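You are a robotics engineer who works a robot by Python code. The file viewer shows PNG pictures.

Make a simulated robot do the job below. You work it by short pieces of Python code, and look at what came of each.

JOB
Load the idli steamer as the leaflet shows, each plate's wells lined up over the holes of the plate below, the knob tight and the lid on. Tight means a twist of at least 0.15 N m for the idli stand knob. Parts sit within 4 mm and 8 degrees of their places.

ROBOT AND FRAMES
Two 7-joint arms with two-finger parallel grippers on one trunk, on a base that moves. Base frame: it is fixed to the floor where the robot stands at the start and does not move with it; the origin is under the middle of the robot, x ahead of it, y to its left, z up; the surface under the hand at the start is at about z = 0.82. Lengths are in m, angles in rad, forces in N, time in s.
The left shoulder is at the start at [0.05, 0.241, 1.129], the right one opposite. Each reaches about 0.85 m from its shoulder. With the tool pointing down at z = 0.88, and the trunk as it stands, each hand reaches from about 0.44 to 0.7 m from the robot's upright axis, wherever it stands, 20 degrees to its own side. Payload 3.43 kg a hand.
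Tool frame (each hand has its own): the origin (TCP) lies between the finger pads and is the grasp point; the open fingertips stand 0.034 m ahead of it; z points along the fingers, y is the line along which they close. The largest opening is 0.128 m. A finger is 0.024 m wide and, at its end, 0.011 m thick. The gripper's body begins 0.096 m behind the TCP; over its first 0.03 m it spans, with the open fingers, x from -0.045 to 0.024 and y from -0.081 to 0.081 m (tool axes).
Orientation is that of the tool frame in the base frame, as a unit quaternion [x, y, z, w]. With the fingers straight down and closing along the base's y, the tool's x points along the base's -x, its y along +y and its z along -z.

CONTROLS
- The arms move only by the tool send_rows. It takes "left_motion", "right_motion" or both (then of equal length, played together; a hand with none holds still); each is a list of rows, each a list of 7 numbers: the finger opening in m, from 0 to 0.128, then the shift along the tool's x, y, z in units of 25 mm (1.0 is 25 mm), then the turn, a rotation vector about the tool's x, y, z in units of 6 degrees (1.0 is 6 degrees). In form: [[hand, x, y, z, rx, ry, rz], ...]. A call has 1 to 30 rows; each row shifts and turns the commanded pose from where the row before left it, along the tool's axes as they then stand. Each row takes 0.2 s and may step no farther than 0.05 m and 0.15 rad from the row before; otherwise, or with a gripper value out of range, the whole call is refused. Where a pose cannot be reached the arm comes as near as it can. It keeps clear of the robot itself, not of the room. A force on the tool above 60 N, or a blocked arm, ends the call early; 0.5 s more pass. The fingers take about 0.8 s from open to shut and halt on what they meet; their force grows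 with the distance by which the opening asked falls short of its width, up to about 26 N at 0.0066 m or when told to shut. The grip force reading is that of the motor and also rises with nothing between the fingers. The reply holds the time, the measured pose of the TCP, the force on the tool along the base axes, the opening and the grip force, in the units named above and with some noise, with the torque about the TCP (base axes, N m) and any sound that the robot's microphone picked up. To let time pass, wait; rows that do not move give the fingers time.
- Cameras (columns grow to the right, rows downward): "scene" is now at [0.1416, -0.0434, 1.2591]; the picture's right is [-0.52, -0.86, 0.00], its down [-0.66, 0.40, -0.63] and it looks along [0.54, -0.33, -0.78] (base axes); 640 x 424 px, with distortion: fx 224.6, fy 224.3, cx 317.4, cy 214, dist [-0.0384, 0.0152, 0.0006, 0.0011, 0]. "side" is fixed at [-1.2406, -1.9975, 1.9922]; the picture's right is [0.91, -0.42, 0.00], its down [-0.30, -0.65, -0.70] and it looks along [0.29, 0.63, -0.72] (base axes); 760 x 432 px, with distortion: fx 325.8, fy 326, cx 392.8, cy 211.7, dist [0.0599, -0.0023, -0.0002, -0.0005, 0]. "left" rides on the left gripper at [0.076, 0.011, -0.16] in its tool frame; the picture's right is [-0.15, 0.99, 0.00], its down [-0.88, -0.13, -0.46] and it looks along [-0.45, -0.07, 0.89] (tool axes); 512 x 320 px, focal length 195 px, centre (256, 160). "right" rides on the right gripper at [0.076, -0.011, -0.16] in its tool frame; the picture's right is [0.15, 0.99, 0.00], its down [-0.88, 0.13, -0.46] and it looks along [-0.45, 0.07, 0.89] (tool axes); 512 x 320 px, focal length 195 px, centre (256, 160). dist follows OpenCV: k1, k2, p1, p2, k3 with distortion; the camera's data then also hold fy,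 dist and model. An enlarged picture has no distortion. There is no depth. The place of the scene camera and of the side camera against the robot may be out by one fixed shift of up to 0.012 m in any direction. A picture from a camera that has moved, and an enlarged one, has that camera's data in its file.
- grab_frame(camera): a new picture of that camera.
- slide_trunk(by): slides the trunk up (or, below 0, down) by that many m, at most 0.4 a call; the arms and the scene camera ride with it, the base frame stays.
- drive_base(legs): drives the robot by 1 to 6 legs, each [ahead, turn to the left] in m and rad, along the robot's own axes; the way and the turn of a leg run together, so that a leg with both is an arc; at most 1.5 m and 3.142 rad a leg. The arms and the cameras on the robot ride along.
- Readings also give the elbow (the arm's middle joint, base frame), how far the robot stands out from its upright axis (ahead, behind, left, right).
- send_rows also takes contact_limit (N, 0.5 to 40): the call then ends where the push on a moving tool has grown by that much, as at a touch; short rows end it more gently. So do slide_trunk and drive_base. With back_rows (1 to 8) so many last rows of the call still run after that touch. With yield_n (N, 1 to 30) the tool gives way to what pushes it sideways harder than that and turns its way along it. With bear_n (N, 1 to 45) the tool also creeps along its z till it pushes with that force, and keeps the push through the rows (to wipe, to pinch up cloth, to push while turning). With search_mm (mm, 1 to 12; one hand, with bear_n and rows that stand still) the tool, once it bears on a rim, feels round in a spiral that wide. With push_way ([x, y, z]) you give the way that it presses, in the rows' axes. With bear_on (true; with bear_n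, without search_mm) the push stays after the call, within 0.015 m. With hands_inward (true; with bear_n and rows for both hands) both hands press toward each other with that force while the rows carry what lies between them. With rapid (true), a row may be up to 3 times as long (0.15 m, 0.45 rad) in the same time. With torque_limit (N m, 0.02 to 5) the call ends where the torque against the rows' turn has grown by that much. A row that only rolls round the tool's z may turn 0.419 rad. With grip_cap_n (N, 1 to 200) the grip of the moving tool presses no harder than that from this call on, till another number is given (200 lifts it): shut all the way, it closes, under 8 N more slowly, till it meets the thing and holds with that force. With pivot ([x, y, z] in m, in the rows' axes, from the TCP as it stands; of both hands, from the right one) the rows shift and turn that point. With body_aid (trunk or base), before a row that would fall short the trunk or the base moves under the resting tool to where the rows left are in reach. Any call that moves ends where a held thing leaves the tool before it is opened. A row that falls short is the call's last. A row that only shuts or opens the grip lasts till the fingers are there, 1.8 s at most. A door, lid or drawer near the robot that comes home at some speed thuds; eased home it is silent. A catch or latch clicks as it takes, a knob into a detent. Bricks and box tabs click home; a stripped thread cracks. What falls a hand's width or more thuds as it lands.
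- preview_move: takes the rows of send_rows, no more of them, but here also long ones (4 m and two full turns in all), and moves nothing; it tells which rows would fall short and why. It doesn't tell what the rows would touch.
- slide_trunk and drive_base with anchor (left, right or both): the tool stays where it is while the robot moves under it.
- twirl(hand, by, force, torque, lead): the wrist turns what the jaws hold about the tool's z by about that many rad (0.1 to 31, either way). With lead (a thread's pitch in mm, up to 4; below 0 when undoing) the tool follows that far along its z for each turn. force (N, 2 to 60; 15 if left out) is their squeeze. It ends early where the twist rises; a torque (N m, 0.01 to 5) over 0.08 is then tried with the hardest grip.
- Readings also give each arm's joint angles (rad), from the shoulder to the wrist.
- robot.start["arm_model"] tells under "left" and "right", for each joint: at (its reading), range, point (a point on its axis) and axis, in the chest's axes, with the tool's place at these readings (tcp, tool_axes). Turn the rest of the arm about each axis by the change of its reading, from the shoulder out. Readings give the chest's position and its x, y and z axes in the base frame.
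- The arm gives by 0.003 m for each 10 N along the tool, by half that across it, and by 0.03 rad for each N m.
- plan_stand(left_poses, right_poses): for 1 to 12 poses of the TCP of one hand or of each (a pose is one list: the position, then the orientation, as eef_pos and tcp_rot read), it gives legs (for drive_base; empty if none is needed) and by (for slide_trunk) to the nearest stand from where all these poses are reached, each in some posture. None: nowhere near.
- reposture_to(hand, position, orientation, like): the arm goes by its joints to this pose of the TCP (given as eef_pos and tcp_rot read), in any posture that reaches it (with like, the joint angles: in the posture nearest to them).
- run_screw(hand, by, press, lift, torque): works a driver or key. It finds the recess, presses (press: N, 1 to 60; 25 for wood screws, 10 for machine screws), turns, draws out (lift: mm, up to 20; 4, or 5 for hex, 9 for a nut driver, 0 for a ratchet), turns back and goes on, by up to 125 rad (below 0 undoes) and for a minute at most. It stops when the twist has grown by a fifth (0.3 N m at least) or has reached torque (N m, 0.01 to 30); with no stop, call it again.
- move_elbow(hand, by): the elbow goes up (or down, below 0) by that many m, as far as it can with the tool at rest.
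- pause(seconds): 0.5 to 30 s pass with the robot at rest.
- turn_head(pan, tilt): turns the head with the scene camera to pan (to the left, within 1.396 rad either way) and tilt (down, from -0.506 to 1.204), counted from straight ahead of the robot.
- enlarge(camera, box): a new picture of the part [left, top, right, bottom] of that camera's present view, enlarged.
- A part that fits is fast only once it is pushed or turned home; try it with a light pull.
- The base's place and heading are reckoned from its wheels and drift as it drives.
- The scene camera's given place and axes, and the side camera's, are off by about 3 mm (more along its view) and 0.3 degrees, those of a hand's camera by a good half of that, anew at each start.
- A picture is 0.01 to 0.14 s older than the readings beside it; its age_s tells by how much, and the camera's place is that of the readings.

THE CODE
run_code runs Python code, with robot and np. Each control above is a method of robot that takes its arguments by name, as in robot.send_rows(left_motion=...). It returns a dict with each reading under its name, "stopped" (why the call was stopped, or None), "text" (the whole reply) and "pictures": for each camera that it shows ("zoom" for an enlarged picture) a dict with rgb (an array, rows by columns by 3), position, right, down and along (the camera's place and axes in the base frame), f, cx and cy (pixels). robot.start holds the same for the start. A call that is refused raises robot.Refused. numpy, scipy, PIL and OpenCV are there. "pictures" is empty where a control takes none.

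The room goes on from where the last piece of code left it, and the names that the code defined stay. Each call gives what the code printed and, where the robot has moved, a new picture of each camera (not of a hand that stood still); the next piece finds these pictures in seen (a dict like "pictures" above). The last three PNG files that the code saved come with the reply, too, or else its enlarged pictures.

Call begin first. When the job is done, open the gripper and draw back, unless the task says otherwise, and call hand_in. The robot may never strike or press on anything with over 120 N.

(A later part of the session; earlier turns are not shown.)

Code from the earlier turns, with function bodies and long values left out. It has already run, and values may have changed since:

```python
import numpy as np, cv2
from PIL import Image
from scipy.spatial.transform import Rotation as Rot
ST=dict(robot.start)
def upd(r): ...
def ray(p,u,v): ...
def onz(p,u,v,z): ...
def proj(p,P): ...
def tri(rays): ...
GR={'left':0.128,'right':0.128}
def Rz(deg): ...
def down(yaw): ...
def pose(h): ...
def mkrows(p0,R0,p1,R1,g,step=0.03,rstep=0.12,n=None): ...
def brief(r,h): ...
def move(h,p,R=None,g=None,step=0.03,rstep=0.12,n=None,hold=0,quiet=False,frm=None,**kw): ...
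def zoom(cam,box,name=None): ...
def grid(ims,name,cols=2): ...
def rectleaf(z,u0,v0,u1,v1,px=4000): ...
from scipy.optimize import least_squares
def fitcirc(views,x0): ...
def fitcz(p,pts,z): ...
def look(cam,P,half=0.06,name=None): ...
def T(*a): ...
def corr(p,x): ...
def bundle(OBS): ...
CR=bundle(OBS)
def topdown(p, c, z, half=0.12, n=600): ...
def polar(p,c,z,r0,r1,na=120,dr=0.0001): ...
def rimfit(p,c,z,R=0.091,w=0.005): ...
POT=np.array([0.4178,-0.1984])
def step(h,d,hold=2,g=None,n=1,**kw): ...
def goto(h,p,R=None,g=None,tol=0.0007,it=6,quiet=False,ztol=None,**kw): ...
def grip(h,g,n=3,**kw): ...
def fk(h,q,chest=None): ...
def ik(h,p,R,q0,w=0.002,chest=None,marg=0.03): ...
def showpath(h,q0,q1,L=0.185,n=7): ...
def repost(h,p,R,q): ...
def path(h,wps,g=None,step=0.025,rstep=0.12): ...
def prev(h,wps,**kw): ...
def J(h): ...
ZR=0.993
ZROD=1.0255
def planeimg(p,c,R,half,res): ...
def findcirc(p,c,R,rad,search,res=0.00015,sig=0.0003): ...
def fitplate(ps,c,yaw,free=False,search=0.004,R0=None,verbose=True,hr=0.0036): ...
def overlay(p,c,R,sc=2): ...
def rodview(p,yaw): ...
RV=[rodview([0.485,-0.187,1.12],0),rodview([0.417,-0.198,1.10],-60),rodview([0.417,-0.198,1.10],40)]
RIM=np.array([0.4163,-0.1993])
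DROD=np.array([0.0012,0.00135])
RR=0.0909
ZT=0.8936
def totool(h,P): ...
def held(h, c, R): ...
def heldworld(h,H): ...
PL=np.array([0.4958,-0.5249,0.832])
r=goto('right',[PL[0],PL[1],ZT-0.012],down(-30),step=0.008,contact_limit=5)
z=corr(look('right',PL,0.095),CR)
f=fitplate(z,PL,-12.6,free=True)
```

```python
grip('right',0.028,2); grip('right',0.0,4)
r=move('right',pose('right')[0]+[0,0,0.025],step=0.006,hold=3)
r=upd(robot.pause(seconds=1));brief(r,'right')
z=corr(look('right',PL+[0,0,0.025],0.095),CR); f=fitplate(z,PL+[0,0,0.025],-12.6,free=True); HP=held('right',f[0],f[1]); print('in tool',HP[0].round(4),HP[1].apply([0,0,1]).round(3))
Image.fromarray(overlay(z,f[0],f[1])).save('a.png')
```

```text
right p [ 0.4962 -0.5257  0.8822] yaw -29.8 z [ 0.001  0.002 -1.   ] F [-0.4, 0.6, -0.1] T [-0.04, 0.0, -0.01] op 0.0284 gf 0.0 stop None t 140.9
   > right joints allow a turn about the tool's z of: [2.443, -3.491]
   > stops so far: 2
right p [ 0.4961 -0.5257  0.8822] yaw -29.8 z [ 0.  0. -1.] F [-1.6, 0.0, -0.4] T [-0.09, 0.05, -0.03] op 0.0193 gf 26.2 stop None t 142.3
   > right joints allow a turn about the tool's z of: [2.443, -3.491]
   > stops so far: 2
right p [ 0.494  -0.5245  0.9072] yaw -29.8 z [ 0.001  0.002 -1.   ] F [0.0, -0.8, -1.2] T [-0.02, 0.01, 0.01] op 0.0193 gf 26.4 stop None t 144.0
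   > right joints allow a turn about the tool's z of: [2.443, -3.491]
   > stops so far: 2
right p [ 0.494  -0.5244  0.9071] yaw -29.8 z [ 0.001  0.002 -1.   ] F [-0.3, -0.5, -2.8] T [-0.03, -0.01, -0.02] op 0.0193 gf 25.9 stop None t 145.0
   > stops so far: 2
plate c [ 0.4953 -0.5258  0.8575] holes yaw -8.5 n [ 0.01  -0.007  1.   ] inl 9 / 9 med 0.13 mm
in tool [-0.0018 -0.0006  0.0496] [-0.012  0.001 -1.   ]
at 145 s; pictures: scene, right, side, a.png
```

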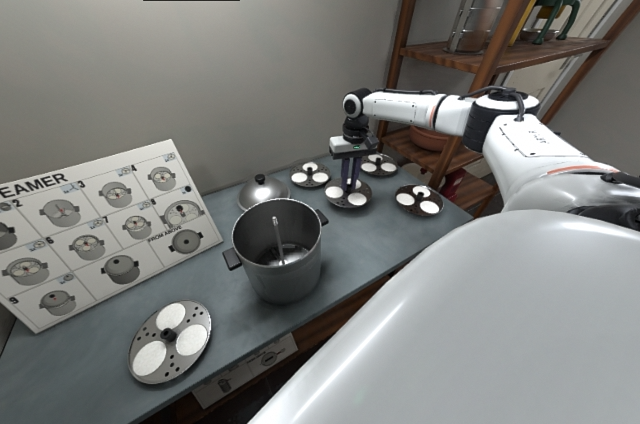

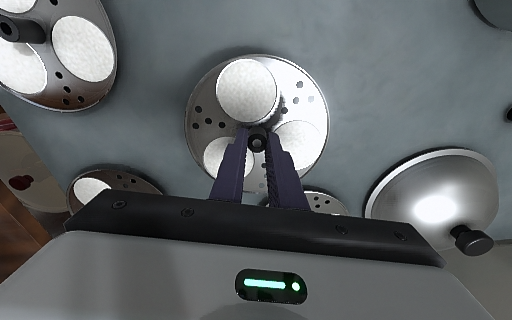

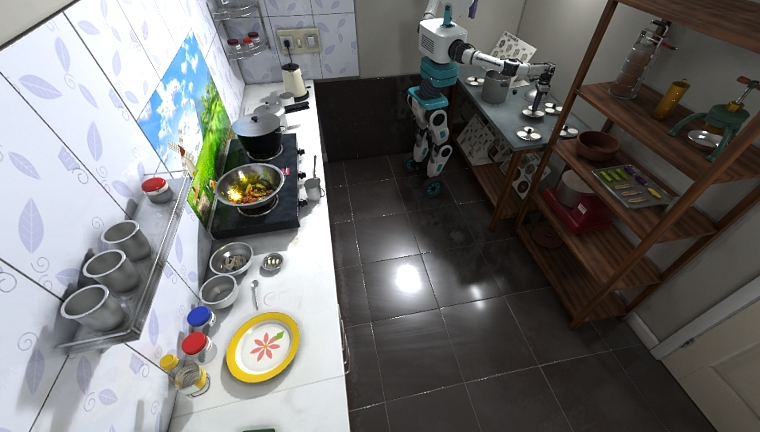

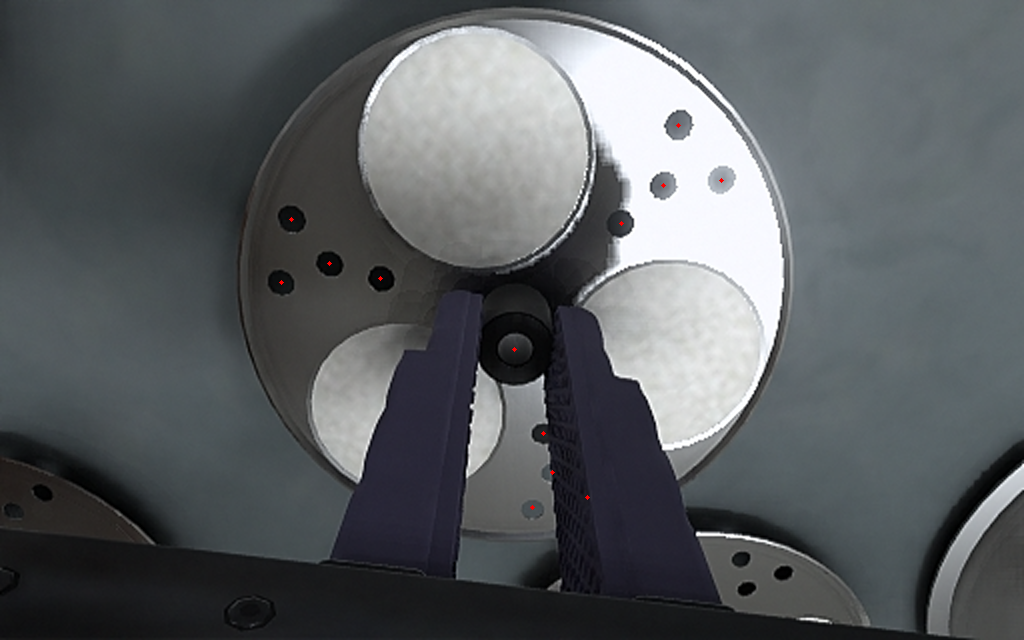

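```python
from scipy.ndimage import gaussian_filter1d as gf1
def rimfit2(p,c,pc=None,w=0.004,R=None,show=None):
    R=R or RR; c=np.array(c[:2],float)
    for it in range(2):
        im,aa,rr=polar(p,c,ZR,R-w,R+w,na=240); g=im.astype(float).mean(2)
        g=gf1(g,5,axis=1)-gf1(g,18,axis=1)
        k=g.argmax(1); ok=(g.max(1)>4)&(k>2)&(k<len(rr)-3)
        Pw=np.c_[c[0]+R*np.cos(aa),c[1]+R*np.sin(aa),np.full(len(aa),ZR)]
        if pc is not None and pc[2]>ZR:
            o=p['position'];t=(pc[2]-o[2])/(ZR-o[2]);Q=o+(Pw-o)*t; ok&=np.hypot(Q[:,0]-pc[0],Q[:,1]-pc[1])>0.0825
        r_=rr[k][ok];a=aa[ok]
        f=least_squares(lambda x:x[0]*np.cos(a)+x[1]*np.sin(a)+R-r_,[0,0],loss='cauchy',f_scale=0.0003); c=c+f.x; w=0.003
    inl=abs(f.fun)<0.0005
    if show is not None:
        for uv in proj(p,np.c_[c[0]+R*np.cos(a[inl]),c[1]+R*np.sin(a[inl]),np.full(inl.sum(),ZR)]): cv2.circle(show,tuple(int(round((v+0.5)*2-0.5)) for v in uv),1,(0,255,0),-1)
    return c,int(inl.sum()),len(a)
def toolR_for(H,holes_yaw,near):
    # tool orientation that makes the held plate level with its holes at holes_yaw (mod 120), tool yaw closest to near
    best=None
    for k in range(-3,4):
        Rt=Rz(holes_yaw+120*k)*H[1].inv(); d=(down(near).inv()*Rt).magnitude()
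        if best is None or d<best[0]: best=(d,Rt)
    return best[1]
def measure(h='right',C=None,name='a.png'):
    global HP
    C=CR if C is None else C
    c0,R0=heldworld(h,HP)
    z=corr(look(h,[c0[0],c0[1],c0[2]],0.10),C); f=fitplate(z,c0,0,free=True,R0=R0,search=0.003)
    HP=held(h,f[0],f[1]); im=overlay(z,f[0],f[1])
    c,n,m=rimfit2(z,RIM,f[0],show=im); Image.fromarray(im).save(name)
    b=f[0]+f[1].apply([0,0,-0.005]); e=c+DROD-b[:2]
    print('rim',c.round(4),n,m,'bore',b.round(4),'needed shift mm',(e*1000).round(2),'TCP',pose(h)[0])
    return e
Rt=toolR_for(HP,49.9,30);print(Rt.apply([0,0,1]),Rt.apply([-1,0,0]))
tp=np.r_[RIM+DROD,1.06]-Rt.apply(HP[0]);print(tp)
wp=[([0.49,-0.52,1.0],down(-20)),([0.47,-0.42,1.115],down(10)),(tp,Rt)]
if prev('right',wp+[(tp-[0,0,0.18],Rt)]):
    for w_ in wp[:2]: r=move('right',*w_,step=0.02);J('right')
    if not r['stopped'] and pose('right')[0][2]>1.105:
        r=goto('right',tp,Rt,step=0.02,tol=0.001);J('right'); e=measure()
```

```text
[ 0.01006538  0.00636828 -0.99992906] [0.87814569 0.47824564 0.01188532]
[ 0.41508198 -0.19860298  1.10952669]
preview 18 every row is in reach
right p [ 0.4916 -0.5224  0.9975] yaw -20.0 z [ 0.002 -0.002 -1.   ] F [-0.2, -0.8, -1.4] T [-0.01, -0.02, 0.01] op 0.0193 gf 25.9 stop None t 146.6
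   > right joints allow a turn about the tool's z of: [2.618, -3.316]
   > stops so far: 2
   q [1.616, 1.164, -1.564, 1.216, 1.567, -1.623, 0.403] elbow [0.1945, -0.52, 1.2228] chest [0.0005, -0.0008, 1.212]
right p [ 0.4716 -0.4205  1.1172] yaw 10.1 z [-0.008  0.001 -1.   ] F [0.1, -0.4, -1.7] T [0.0, -0.01, -0.01] op 0.0193 gf 25.7 stop None t 148.7
   > right joints allow a turn about the tool's z of: [2.793, -3.142]
   > stops so far: 2
   q [1.831, 1.096, -1.478, 1.461, 1.662, -1.909, 0.211] elbow [0.2057, -0.5084, 1.2538] chest [-0.0001, -0.0008, 1.2111]
right p [ 0.4156 -0.199   1.1095] yaw 28.7 z [ 0.011  0.005 -1.   ] F [0.5, 1.1, -1.3] T [0.02, 0.02, 0.01] op 0.0193 gf 25.9 stop None t 153.0
   > right joints allow a turn about the tool's z of: [2.443, -3.665]
   > stops so far: 2
   elbow [0.2665, -0.4524, 1.2708] err [ 0.5 -0.4 -0. ]
   q [1.834, 0.813, -1.452, 1.89, 1.838, -1.796, 0.618] elbow [0.2665, -0.4524, 1.2708] chest [0.001, -0.0005, 1.2095]
plate c [ 0.4169 -0.1995  1.0592] holes yaw 49.9 n [-0.017  0.     1.   ] inl 10 / 10 med 0.13 mm
rim [ 0.4184 -0.1988] 24 34 bore [ 0.417  -0.1995  1.0542] needed shift mm [2.58 2.03] TCP [ 0.4156 -0.199   1.1095]
at 153 s; pictures: scene, right, side, a.png
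```

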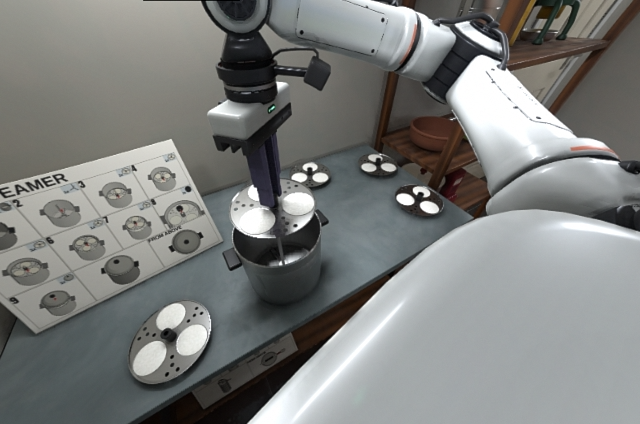

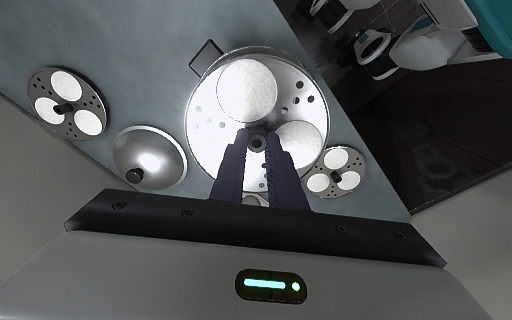

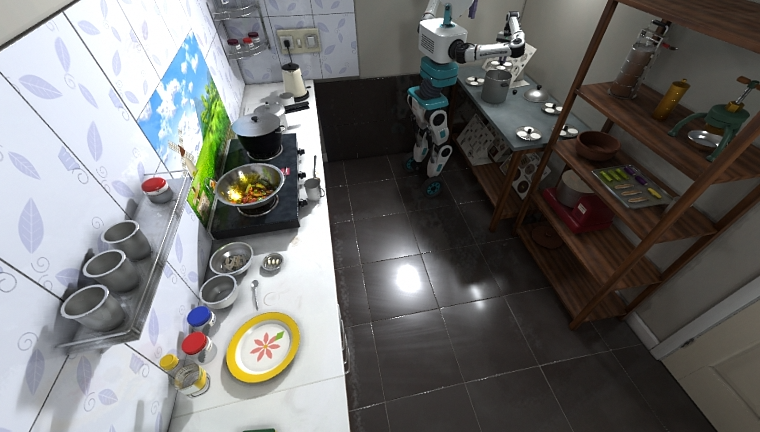

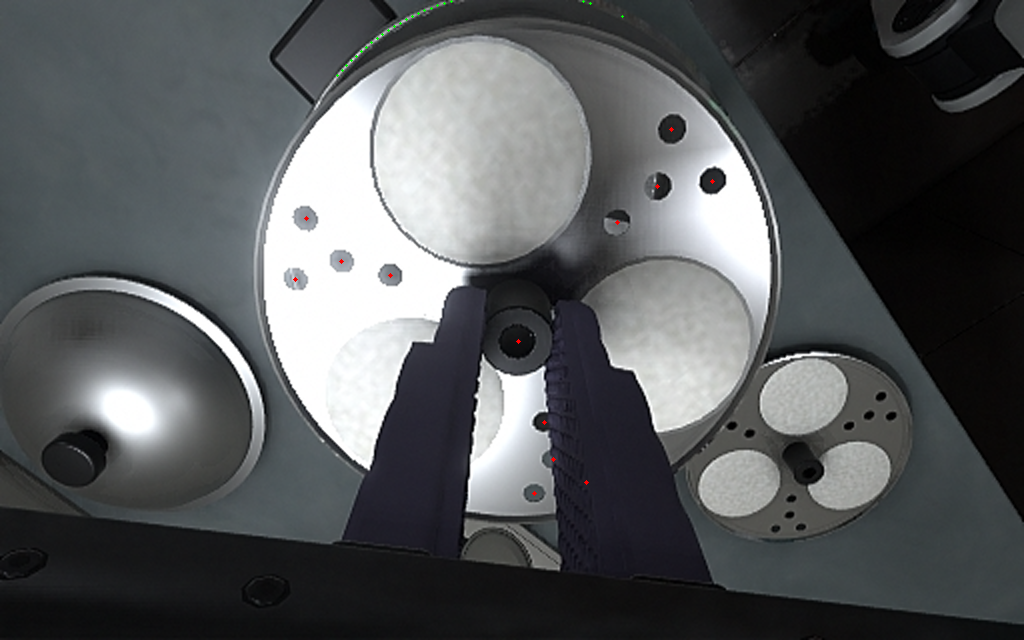

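```python
def measure(h='right',C=None,name='a.png'):
    global HP
    C=CR if C is None else C
    c0,R0=heldworld(h,HP); cam=pose(h)[1].apply([1,0,0])
    z=corr(look(h,c0+0.012*cam,0.108),C); f=fitplate(z,c0,0,free=True,R0=R0,search=0.003)
    HP=held(h,f[0],f[1]); im=overlay(z,f[0],f[1])
    c,n,m=rimfit2(z,RIM,f[0],show=im); Image.fromarray(im).save(name)
    b=f[0]+f[1].apply([0,0,-0.005]); e=c+DROD-b[:2]
    print('rim',c.round(4),n,m,'bore',b.round(4),'needed shift mm',(e*1000).round(2),'TCP',pose(h)[0])
    return e
Rt=toolR_for(HP,49.9,30)
tp=np.r_[RIM+DROD+[0.0007,0.0003],1.042]-Rt.apply(HP[0])
r=goto('right',tp,Rt,step=0.006,tol=0.0007,contact_limit=3); e=measure()
c0,R0=heldworld('right',HP)
zs=look('scene',[c0[0],c0[1],1.0],0.085)
fs=fitplate(zs,c0+[-0.003,-0.008,0],0,free='z',R0=R0,search=0.008)
Image.fromarray(overlay(zs,fs[0],fs[1])).save('b.png')
```

```text
right p [ 0.4186 -0.1975  1.0929] yaw 28.7 z [-0.007  0.004 -1.   ] F [1.0, 0.5, -1.5] T [0.0, -0.01, 0.05] op 0.0193 gf 25.7 stop None t 159.3
   > right joints allow a turn about the tool's z of: [2.443, -3.665]
   > stops so far: 2
   elbow [0.2726, -0.4518, 1.259] err [ 0.9 -0.3  0.5]
plate c [ 0.4182 -0.1994  1.0443] holes yaw 49.9 n [0.002 0.004 1.   ] inl 10 / 10 med 0.04 mm
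rim [ 0.4168 -0.1992] 50 64 bore [ 0.4182 -0.1995  1.0393] needed shift mm [-0.2   1.61] TCP [ 0.4186 -0.1975  1.0929]
plate c [ 0.418  -0.2082  1.042 ] holes yaw 50.2 n [0.002 0.004 1.   ] inl 11 / 11 med 0.28 mm
at 159 s; pictures: scene, right, side, a.png, b.png
```

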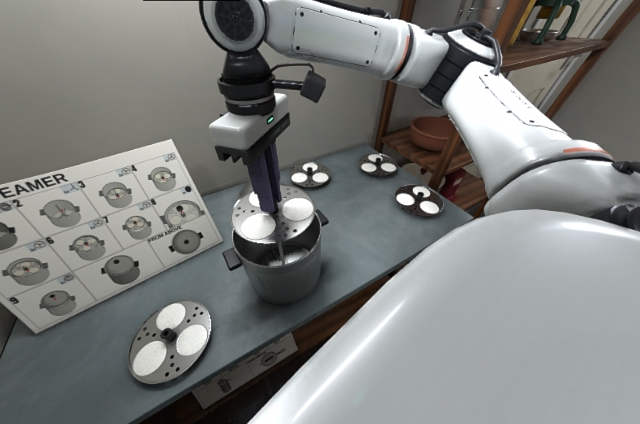

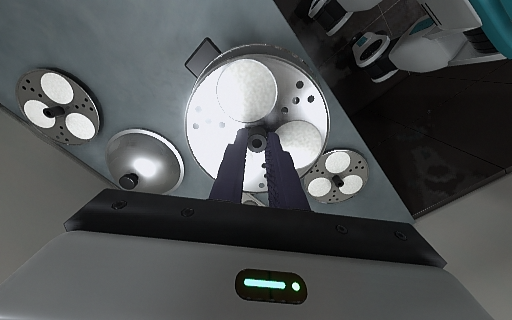

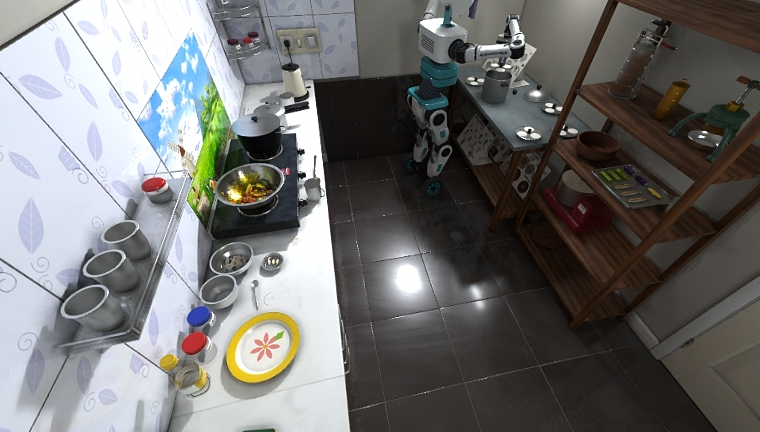

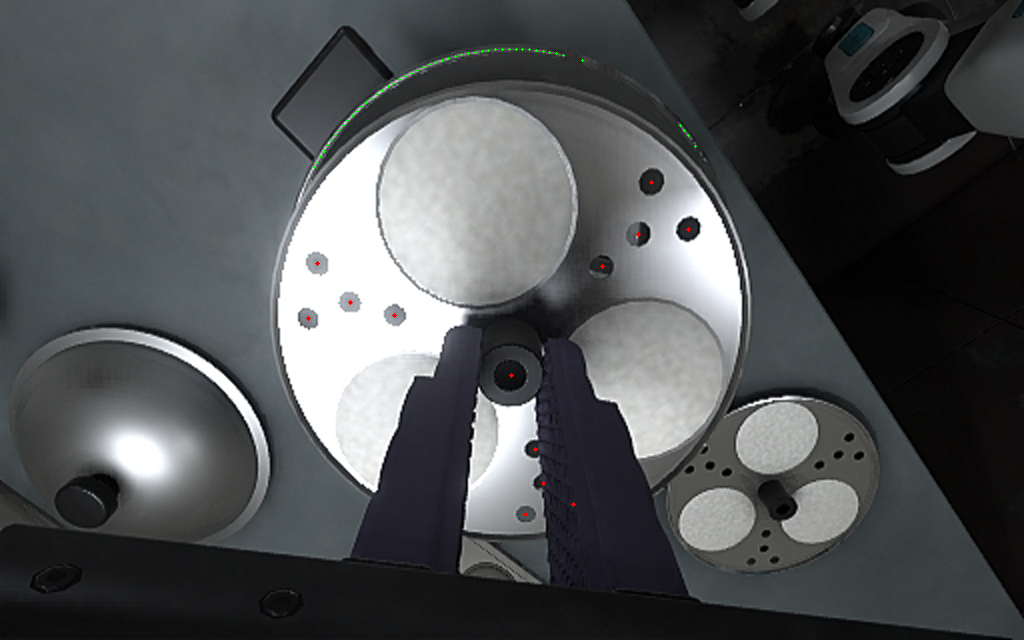

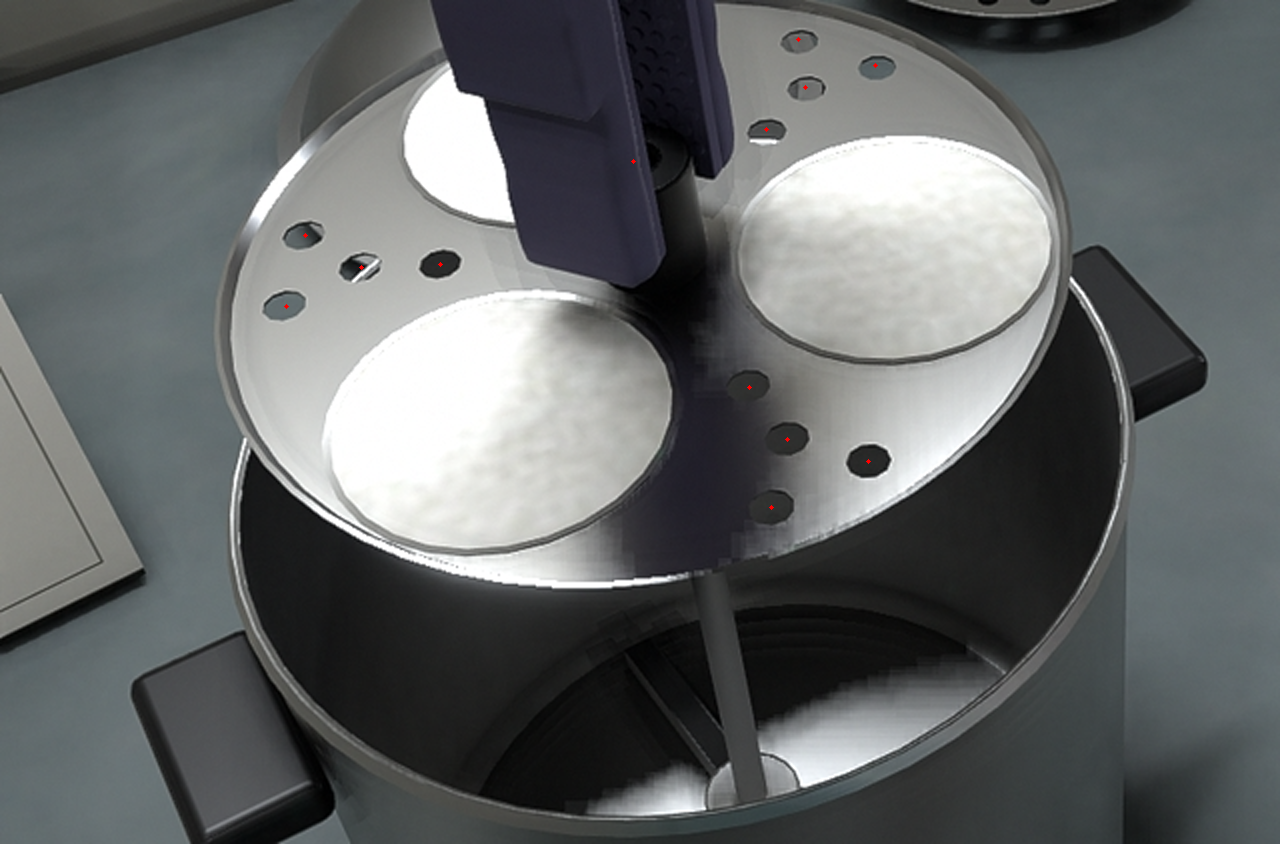

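```python
def lateral(z,c,pts):
    o=z['position'];v=(c-o)[:2];D=np.linalg.norm(v);v/=D;n=np.array([-v[1],v[0]])
    out=[]
    for u,w_ in pts:
        _,d=ray(z,u,w_); out.append(D*np.dot(d[:2],n)/np.dot(d[:2],v))
    print('rod is left of the plate centre by mm',(np.array(out)*1000).round(2),'along',n.round(2)); return n
f2=fitplate(zs,fs[0],0,free=True,R0=fs[1])
n=lateral(zs,f2[0],[(710/2-.25,580/2-.25),(749/2-.25,785/2-.25)]);print('hand cam says',np.dot(e,n)*1000)
```

```text
plate c [ 0.4169 -0.2076  1.0432] holes yaw 50.2 n [ 0.006 -0.005  1.   ] inl 11 / 11 med 0.12 mm
rod is left of the plate centre by mm [1.41 1.95] along [0.46 0.89]
hand cam says 1.337357109637813
at 159 s; pictures: none, as the robot has not moved
```

```python
def align(e,h='right',C=None,dz=-0.003,tol=0.0006):
    for i in range(5):
        step(h,[0.75*e[0],0.75*e[1],dz if i==0 else 0]); e=measure(h,C)
        if np.linalg.norm(e)<tol: break
    return e
e=align(e)
PA=pose('right')
if np.linalg.norm(e)<0.001:
    r=step('right',[e[0],e[1],-0.026],n=18,hold=0,contact_limit=2.5); brief(r,'right')
    r=upd(robot.pause(seconds=0.7)); brief(r,'right'); e=measure()
```

```text
plate c [ 0.4168 -0.1967  1.0408] holes yaw 49.9 n [-0.003  0.004  1.   ] inl 10 / 10 med 0.04 mm
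rim [ 0.4171 -0.1977] 58 68 bore [ 0.4168 -0.1967  1.0358] needed shift mm [1.45 0.37] TCP [ 0.4165 -0.1972  1.0909]
plate c [ 0.4186 -0.1966  1.042 ] holes yaw 49.9 n [0.002 0.002 1.   ] inl 9 / 9 med 0.06 mm
rim [ 0.4176 -0.1988] 61 72 bore [ 0.4186 -0.1966  1.037 ] needed shift mm [ 0.22 -0.86] TCP [ 0.418  -0.1953  1.0914]
plate c [ 0.4179 -0.198   1.043 ] holes yaw 49.8 n [-0.004  0.003  1.   ] inl 9 / 9 med 0.13 mm
rim [ 0.4167 -0.1988] 60 65 bore [ 0.4179 -0.198   1.038 ] needed shift mm [0.06 0.52] TCP [ 0.4188 -0.1965  1.0902]
right p [ 0.4197 -0.1965  1.0657] yaw 28.7 z [-0.007  0.004 -1.   ] F [-0.2, 0.9, -2.3] T [0.0, -0.01, 0.01] op 0.0193 gf 25.9 stop None t 165.4
   > right joints allow a turn about the tool's z of: [2.443, -3.491]
   > stops so far: 2
right p [ 0.4197 -0.1965  1.0658] yaw 28.7 z [-0.007  0.004 -1.   ] F [0.3, 0.4, -1.8] T [0.04, 0.01, 0.01] op 0.0193 gf 25.7 stop None t 166.1
   > stops so far: 2
plate c [ 0.4198 -0.1972  1.0149] holes yaw 50.0 n [ 0.01  -0.002  1.   ] inl 10 / 10 med 0.07 mm
rim [ 0.4182 -0.1984] 109 117 bore [ 0.4197 -0.1972  1.0099] needed shift mm [-0.29  0.1 ] TCP [ 0.4197 -0.1965  1.0658]
at 166 s; pictures: scene, right, side, a.png
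```

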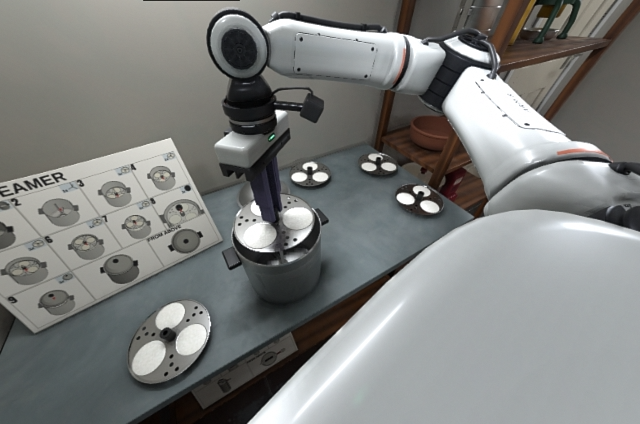

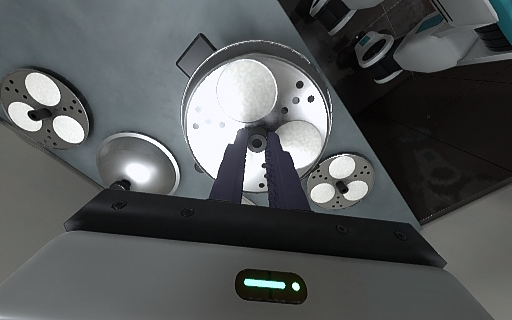

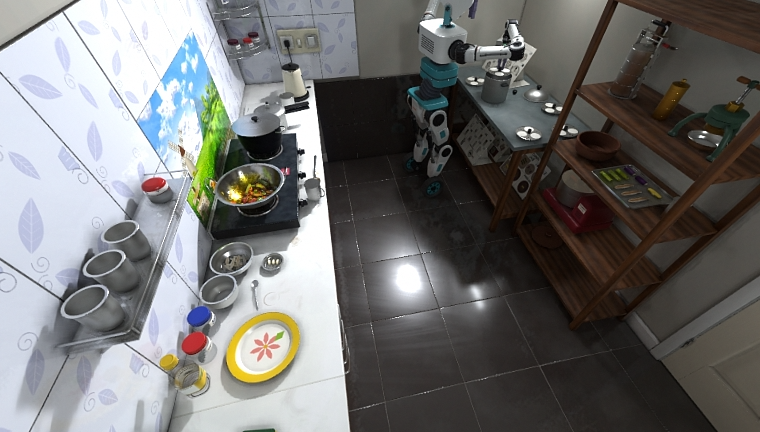

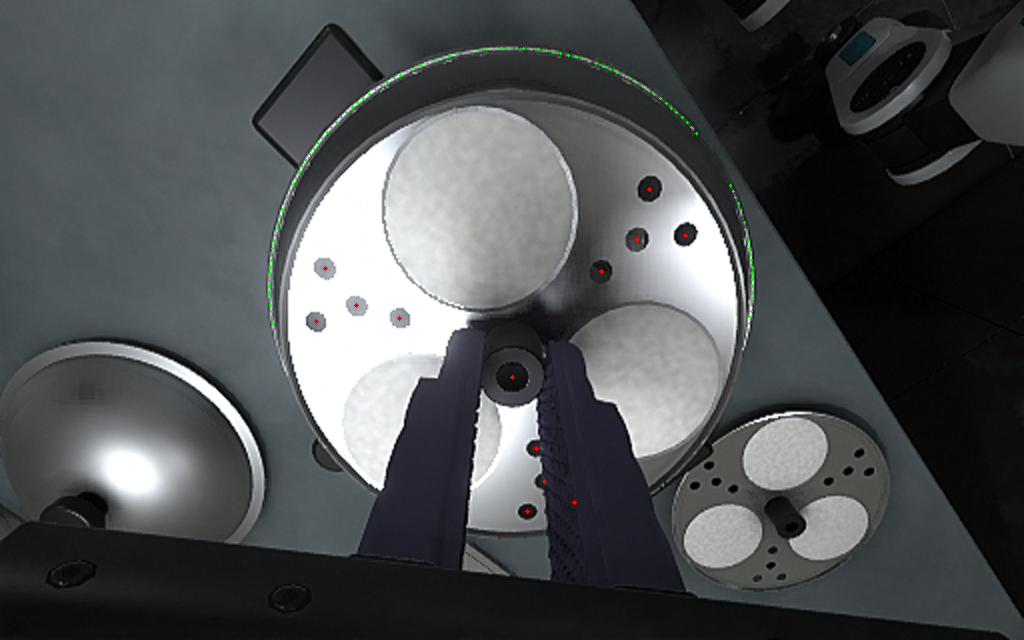

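```python
def descend(ztarget,e,h='right',C=None,seg=0.03,lim=3):
    while pose(h)[0][2]>ztarget+0.0015:
        dz=min(seg,pose(h)[0][2]-ztarget)
        r=step(h,[0.6*e[0],0.6*e[1],-dz],n=max(2,int(dz/0.003)),hold=1,contact_limit=lim)
        print(ST[h+'_eef_pos'],ST[h+'_ft_force'],r['stopped'])
        e=measure(h,C)
        if r['stopped']: break
        if np.linalg.norm(e)>0.004: print('large offset');break
    return e,r
e,r=descend(0.94,e);J('right')
look('scene',[0.417,-0.198,1.0],0.085,'b.png');
```

```text
[0.4196, -0.1956, 1.0369] [0.1, 0.8, -2.0] None
plate c [ 0.4183 -0.1988  0.9872] holes yaw 49.8 n [-0.004  0.013  1.   ] inl 9 / 9 med 0.08 mm
rim [ 0.4169 -0.1994] 116 204 bore [ 0.4183 -0.1989  0.9822] needed shift mm [-0.26  0.79] TCP [ 0.4196 -0.1956  1.0369]
[0.4195, -0.1958, 1.0042] [-0.1, -1.2, -2.3] None
plate c [ 0.4195 -0.197   0.9547] holes yaw 50.0 n [ 0.006 -0.001  1.   ] inl 9 / 9 med 0.04 mm
rim [ 0.4179 -0.1992] 174 184 bore [ 0.4194 -0.197   0.9497] needed shift mm [-0.34 -0.83] TCP [ 0.4195 -0.1958  1.0042]
[0.4187, -0.1973, 0.9736] [-0.1, 0.9, -1.5] None
plate c [ 0.4178 -0.1971  0.9248] holes yaw 50.2 n [ 0.008 -0.011  1.   ] inl 8 / 8 med 0.05 mm
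rim [ 0.4171 -0.1973] 115 163 bore [ 0.4178 -0.1971  0.9198] needed shift mm [0.55 1.11] TCP [ 0.4187 -0.1973  0.9736]
[0.421, -0.1961, 0.945] [0.5, 0.5, -1.8] None
plate c [ 0.4198 -0.1972  0.8959] holes yaw 50.0 n [0.022 0.012 1.   ] inl 8 / 8 med 0.07 mm
rim [ 0.4172 -0.1983] 73 117 bore [ 0.4197 -0.1973  0.8909] needed shift mm [-1.31  0.29] TCP [ 0.421  -0.1961  0.945 ]
[0.4182, -0.1962, 0.9403] [0.2, 0.5, -1.4] None
plate c [ 0.4195 -0.1958  0.893 ] holes yaw 50.2 n [0.009 0.001 1.   ] inl 8 / 8 med 0.10 mm
rim [ 0.417  -0.1972] 53 111 bore [ 0.4195 -0.1958  0.888 ] needed shift mm [-1.26 -0.02] TCP [ 0.4182 -0.1962  0.9403]
   q [1.552, 0.833, -1.644, 1.953, 1.534, -1.496, 0.62] elbow [0.2708, -0.4556, 1.2025] chest [0.0009, -0.0006, 1.2073]
at 177 s; pictures: scene, right, side, a.png, b.png
```

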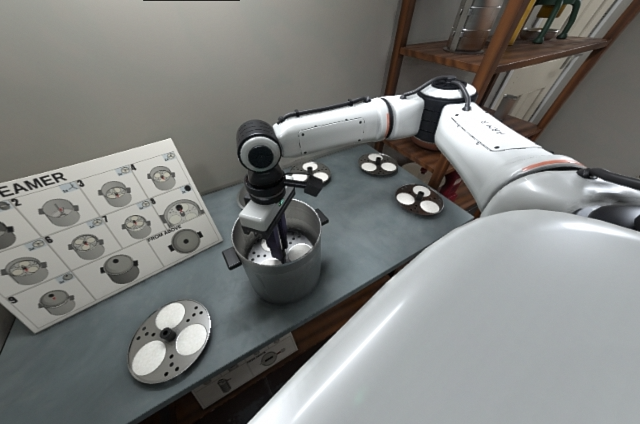

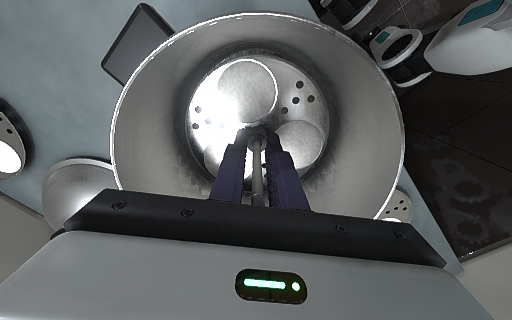

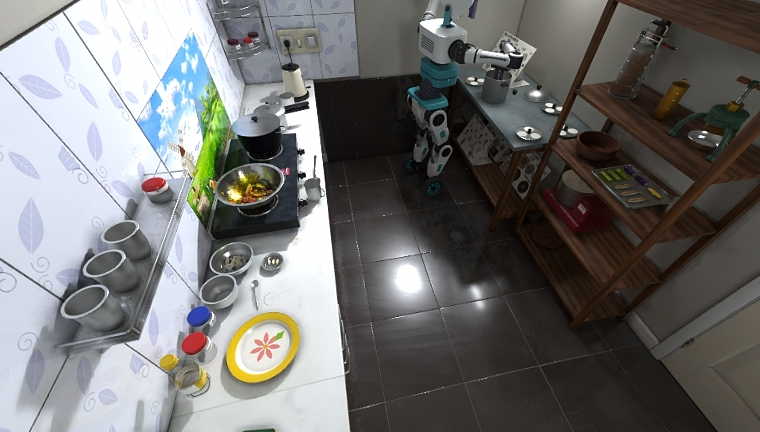

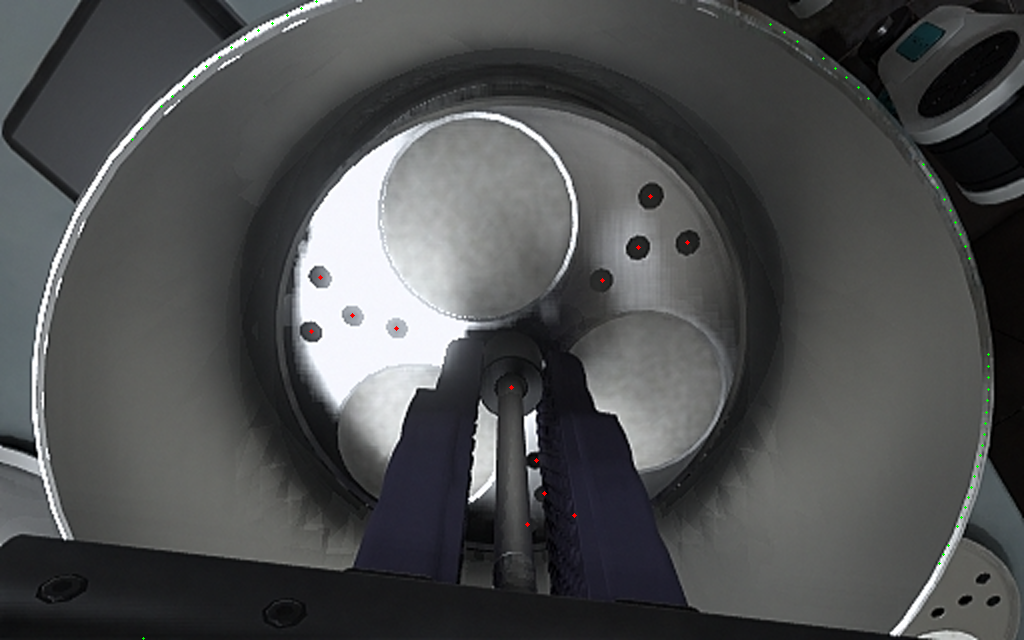

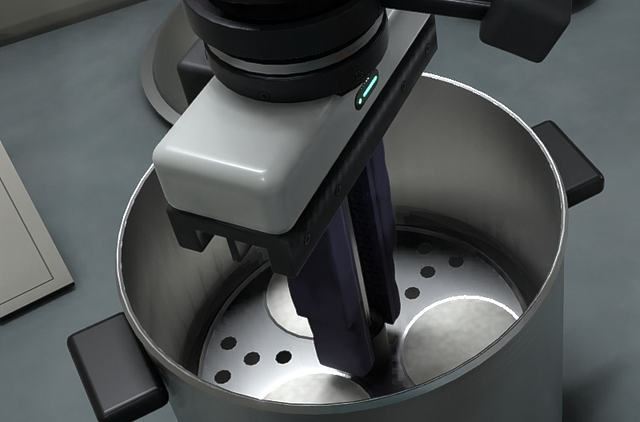

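```python
r=step('right',[-0.0006,0,-0.027],n=22,hold=0,contact_limit=2.5); brief(r,'right')
r=upd(robot.pause(seconds=0.7)); brief(r,'right'); e=measure()
```

```text
right p [ 0.4183 -0.1966  0.931 ] yaw 28.7 z [-0.009  0.004 -1.   ] F [-0.2, -0.2, -2.3] T [0.01, -0.01, 0.02] op 0.0193 gf 25.5 stop stopped in row 11 (right hand): the force on the tool changed by as much as was asked; the commanded pose now lies on the row's line, as far along as the tool got t 179.6
   > right joints allow a turn about the tool's z of: [2.269, -3.491]
   > stops so far: 2
   > stopped in row 11 (right hand): the force on the tool changed by as much as was asked; the commanded pose now lies on the row's line, as far along as the tool got
right p [ 0.4187 -0.1966  0.9299] yaw 28.7 z [-0.009  0.004 -1.   ] F [1.0, -1.2, -1.1] T [0.02, 0.02, 0.02] op 0.0193 gf 26.1 stop None t 180.2
   > stops so far: 2
plate c [ 0.4197 -0.1967  0.8807] holes yaw 50.2 n [0.025 0.01  1.   ] inl 8 / 8 med 0.06 mm
rim [ 0.4175 -0.1982] 58 102 bore [ 0.4196 -0.1968  0.8757] needed shift mm [-0.91 -0.07] TCP [ 0.4187 -0.1966  0.9299]
at 180 s; pictures: scene, right, side, a.png
```

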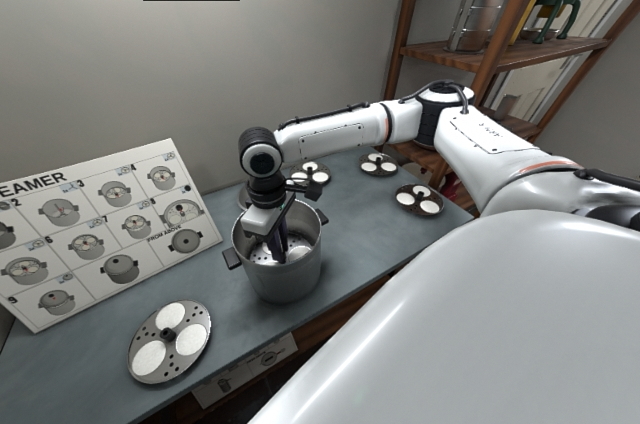

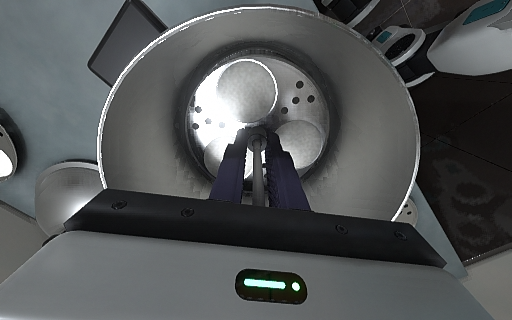

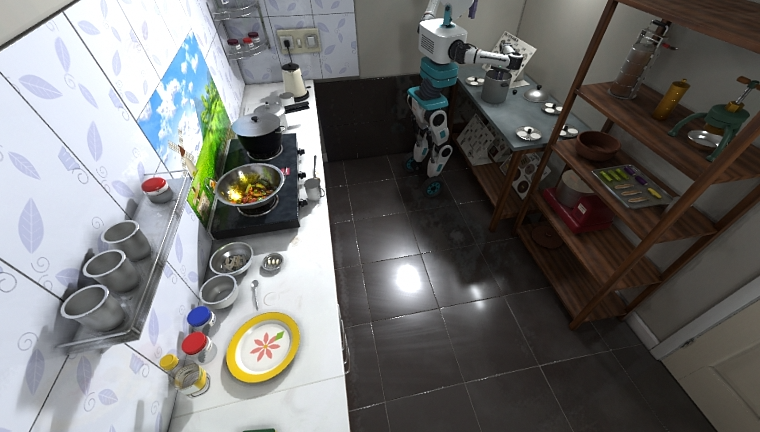

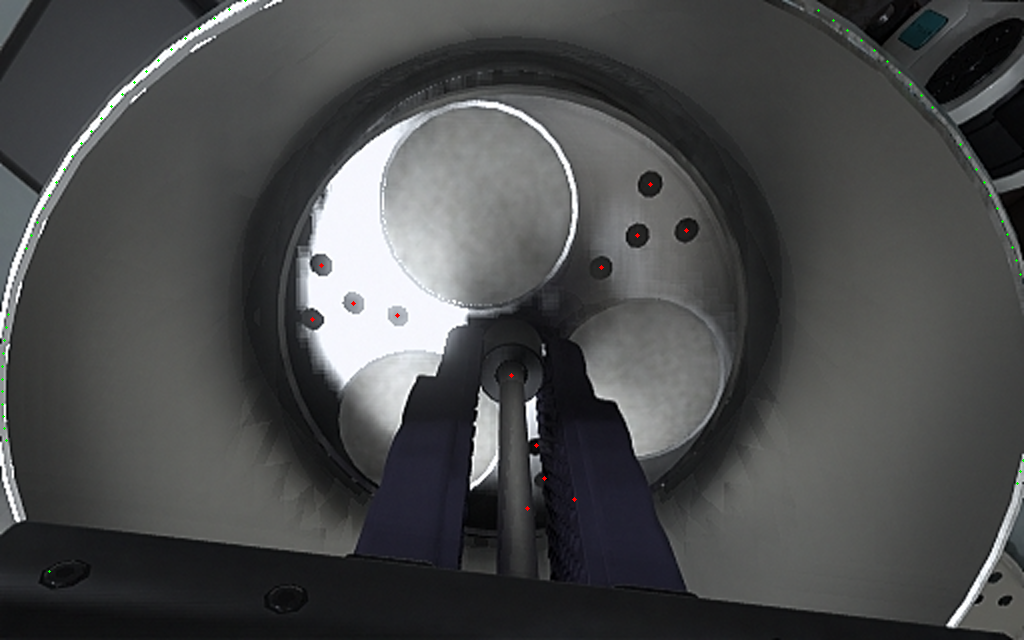

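```python
step('right',[0,0,0.001])
rows=[[g,0,0,0,0,0,0] for g in (0.014,0.014,0.018,0.018,0.018,0.022,0.022,0.022,0.026,0.026,0.036,0.036)]
r=upd(robot.send_rows(right_motion=rows));GR['right']=0.036;brief(r,'right')
r=move('right',pose('right')[0]+[0,0,0.165],down(28),step=0.015,hold=1)
def check(zdisc,yaw,h='right',C=None,name='a.png',search=0.005):
    global DROD
    C=CR if C is None else C
    a=corr(look(h,[RIM[0],RIM[1],ZR],0.115),C)
    c,n,m=rimfit2(a,RIM)
    b=corr(look(h,[RIM[0],RIM[1],zdisc],0.09),C)
    # same rest pose: both pictures share one camera pose
    print('cam diff',(a['position']-b['position']).round(4))
    f=fitplate(b,np.r_[c+DROD,zdisc],yaw,free=True,search=search)
    d=corr(look(h,[RIM[0],RIM[1],ZROD],0.025),C)
    X,s=findcirc(d,np.r_[c+DROD,ZROD],Rot.identity(),0.0029,0.005,res=0.0001,sig=0.00015)
    print('rim',c.round(4),n,m,'rod-rim',((X[:2]-c)*1000).round(2),'score %.2f'%s)
    if f: print('plate-rim',((f[0][:2]-c)*1000).round(2))
    im=d['rgb'].copy();cv2.circle(im,tuple(int(round(v)) for v in proj(d,[X])[0]),2,(255,0,0),-1)
    grid([overlay(b,f[0],f[1]) if f else b['rgb'],np.concatenate([a['rgb'],im],0)],name)
    return f,X[:2]-c,s
grip('right',0.1,3)
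f,dr,s=check(0.862,50)
```

```text
right p [ 0.4192 -0.1964  0.9309] yaw 28.6 z [-0.004  0.009 -1.   ] F [0.0, -0.1, -1.2] T [0.03, 0.01, -0.01] op 0.0355 gf 0.1 stop None t 183.7
   > right joints allow a turn about the tool's z of: [2.269, -3.491]
   > stops so far: 2
right p [ 0.4192 -0.1944  1.0964] yaw 28.4 z [-0.     0.002 -1.   ] F [-0.3, -0.3, -0.4] T [0.0, 0.01, 0.01] op 0.0355 gf 0.1 stop None t 186.4
   > right joints allow a turn about the tool's z of: [2.443, -3.665]
   > stops so far: 2
right p [ 0.4189 -0.1943  1.0963] yaw 28.4 z [-0.     0.002 -1.   ] F [0.1, 0.9, 0.1] T [-0.01, 0.05, -0.02] op 0.1 gf 0.0 stop None t 188.0
   > right joints allow a turn about the tool's z of: [2.443, -3.665]
   > stops so far: 2
cam diff [0. 0. 0.]
plate c [ 0.4193 -0.1988  0.859 ] holes yaw 50.6 n [0.002 0.011 1.   ] inl 12 / 12 med 0.05 mm
rim [ 0.4173 -0.1999] 199 216 rod-rim [1.5  1.05] score 0.81
plate-rim [1.95 1.06]
at 188 s; pictures: scene, right, side
```

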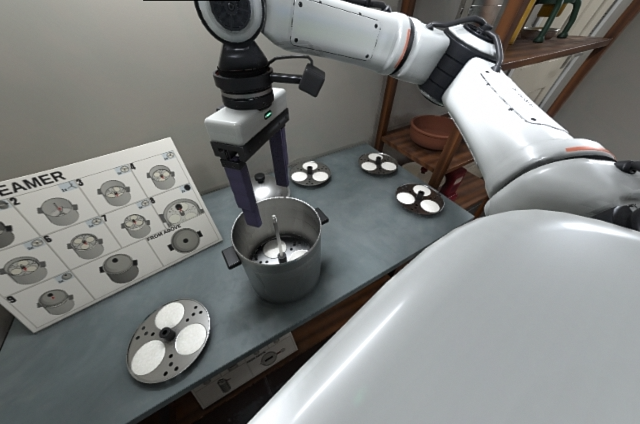

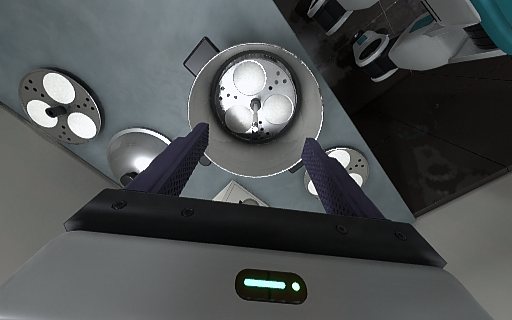

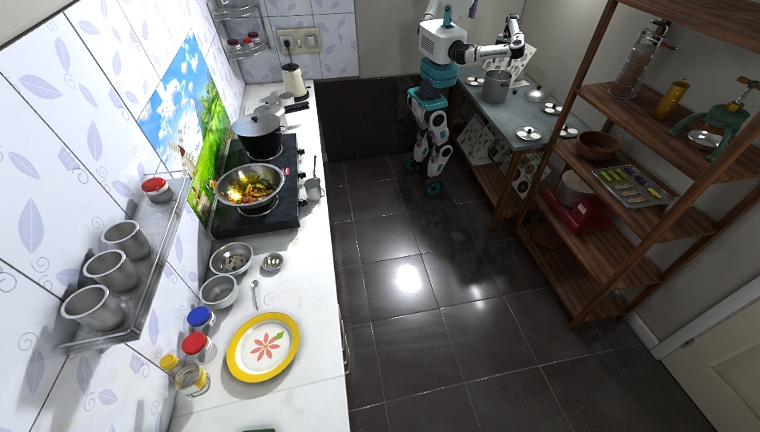

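```python
DROD=np.array([0.0015,0.0012]);RIM=np.array([0.4172,-0.199]);Y1=50.6
r=move('right',[0.45,-0.38,1.10],down(0),g=0.128)
r=move('right',[0.42,-0.56,1.04],down(-30),hold=3);J('right')
B1=corr(robot.grab_frame(camera='right')['pictures']['right'],CR)
B3=corr(look('right',[0.31,-0.69,0.83],0.1),CR)
B4=corr(look('right',[0.55,-0.78,0.83],0.1),CR)
BS=robot.grab_frame(camera='scene')['pictures']['scene']
grid([B3,B4],'b.png')
Image.fromarray(cv2.resize(B1['rgb'],None,fx=2,fy=2,interpolation=cv2.INTER_CUBIC)).save('c.png')
BZ=zoom('side',[480,20,660,170],'d.png')
```

```text
right p [ 0.4483 -0.3812  1.0971] yaw -0.2 z [-0.    -0.006 -1.   ] F [-0.4, 0.8, 0.3] T [-0.02, -0.01, 0.02] op 0.1277 gf 0.0 stop None t 190.0
   > right joints allow a turn about the tool's z of: [2.443, -3.491]
   > stops so far: 2
right p [ 0.4201 -0.5594  1.0423] yaw -29.9 z [ 0.006  0.    -1.   ] F [-0.5, -0.2, 0.3] T [-0.01, 0.0, -0.01] op 0.1277 gf 0.1 stop None t 192.2
   > right joints allow a turn about the tool's z of: [2.443, -3.491]
   > stops so far: 2
   q [1.655, 1.391, -1.454, 1.403, 1.552, -1.765, 0.536] elbow [0.1233, -0.5428, 1.2204] chest [-0.0002, 0.0004, 1.2097]
at 192 s; pictures: scene, right, side, b.png, c.png, d.png
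```

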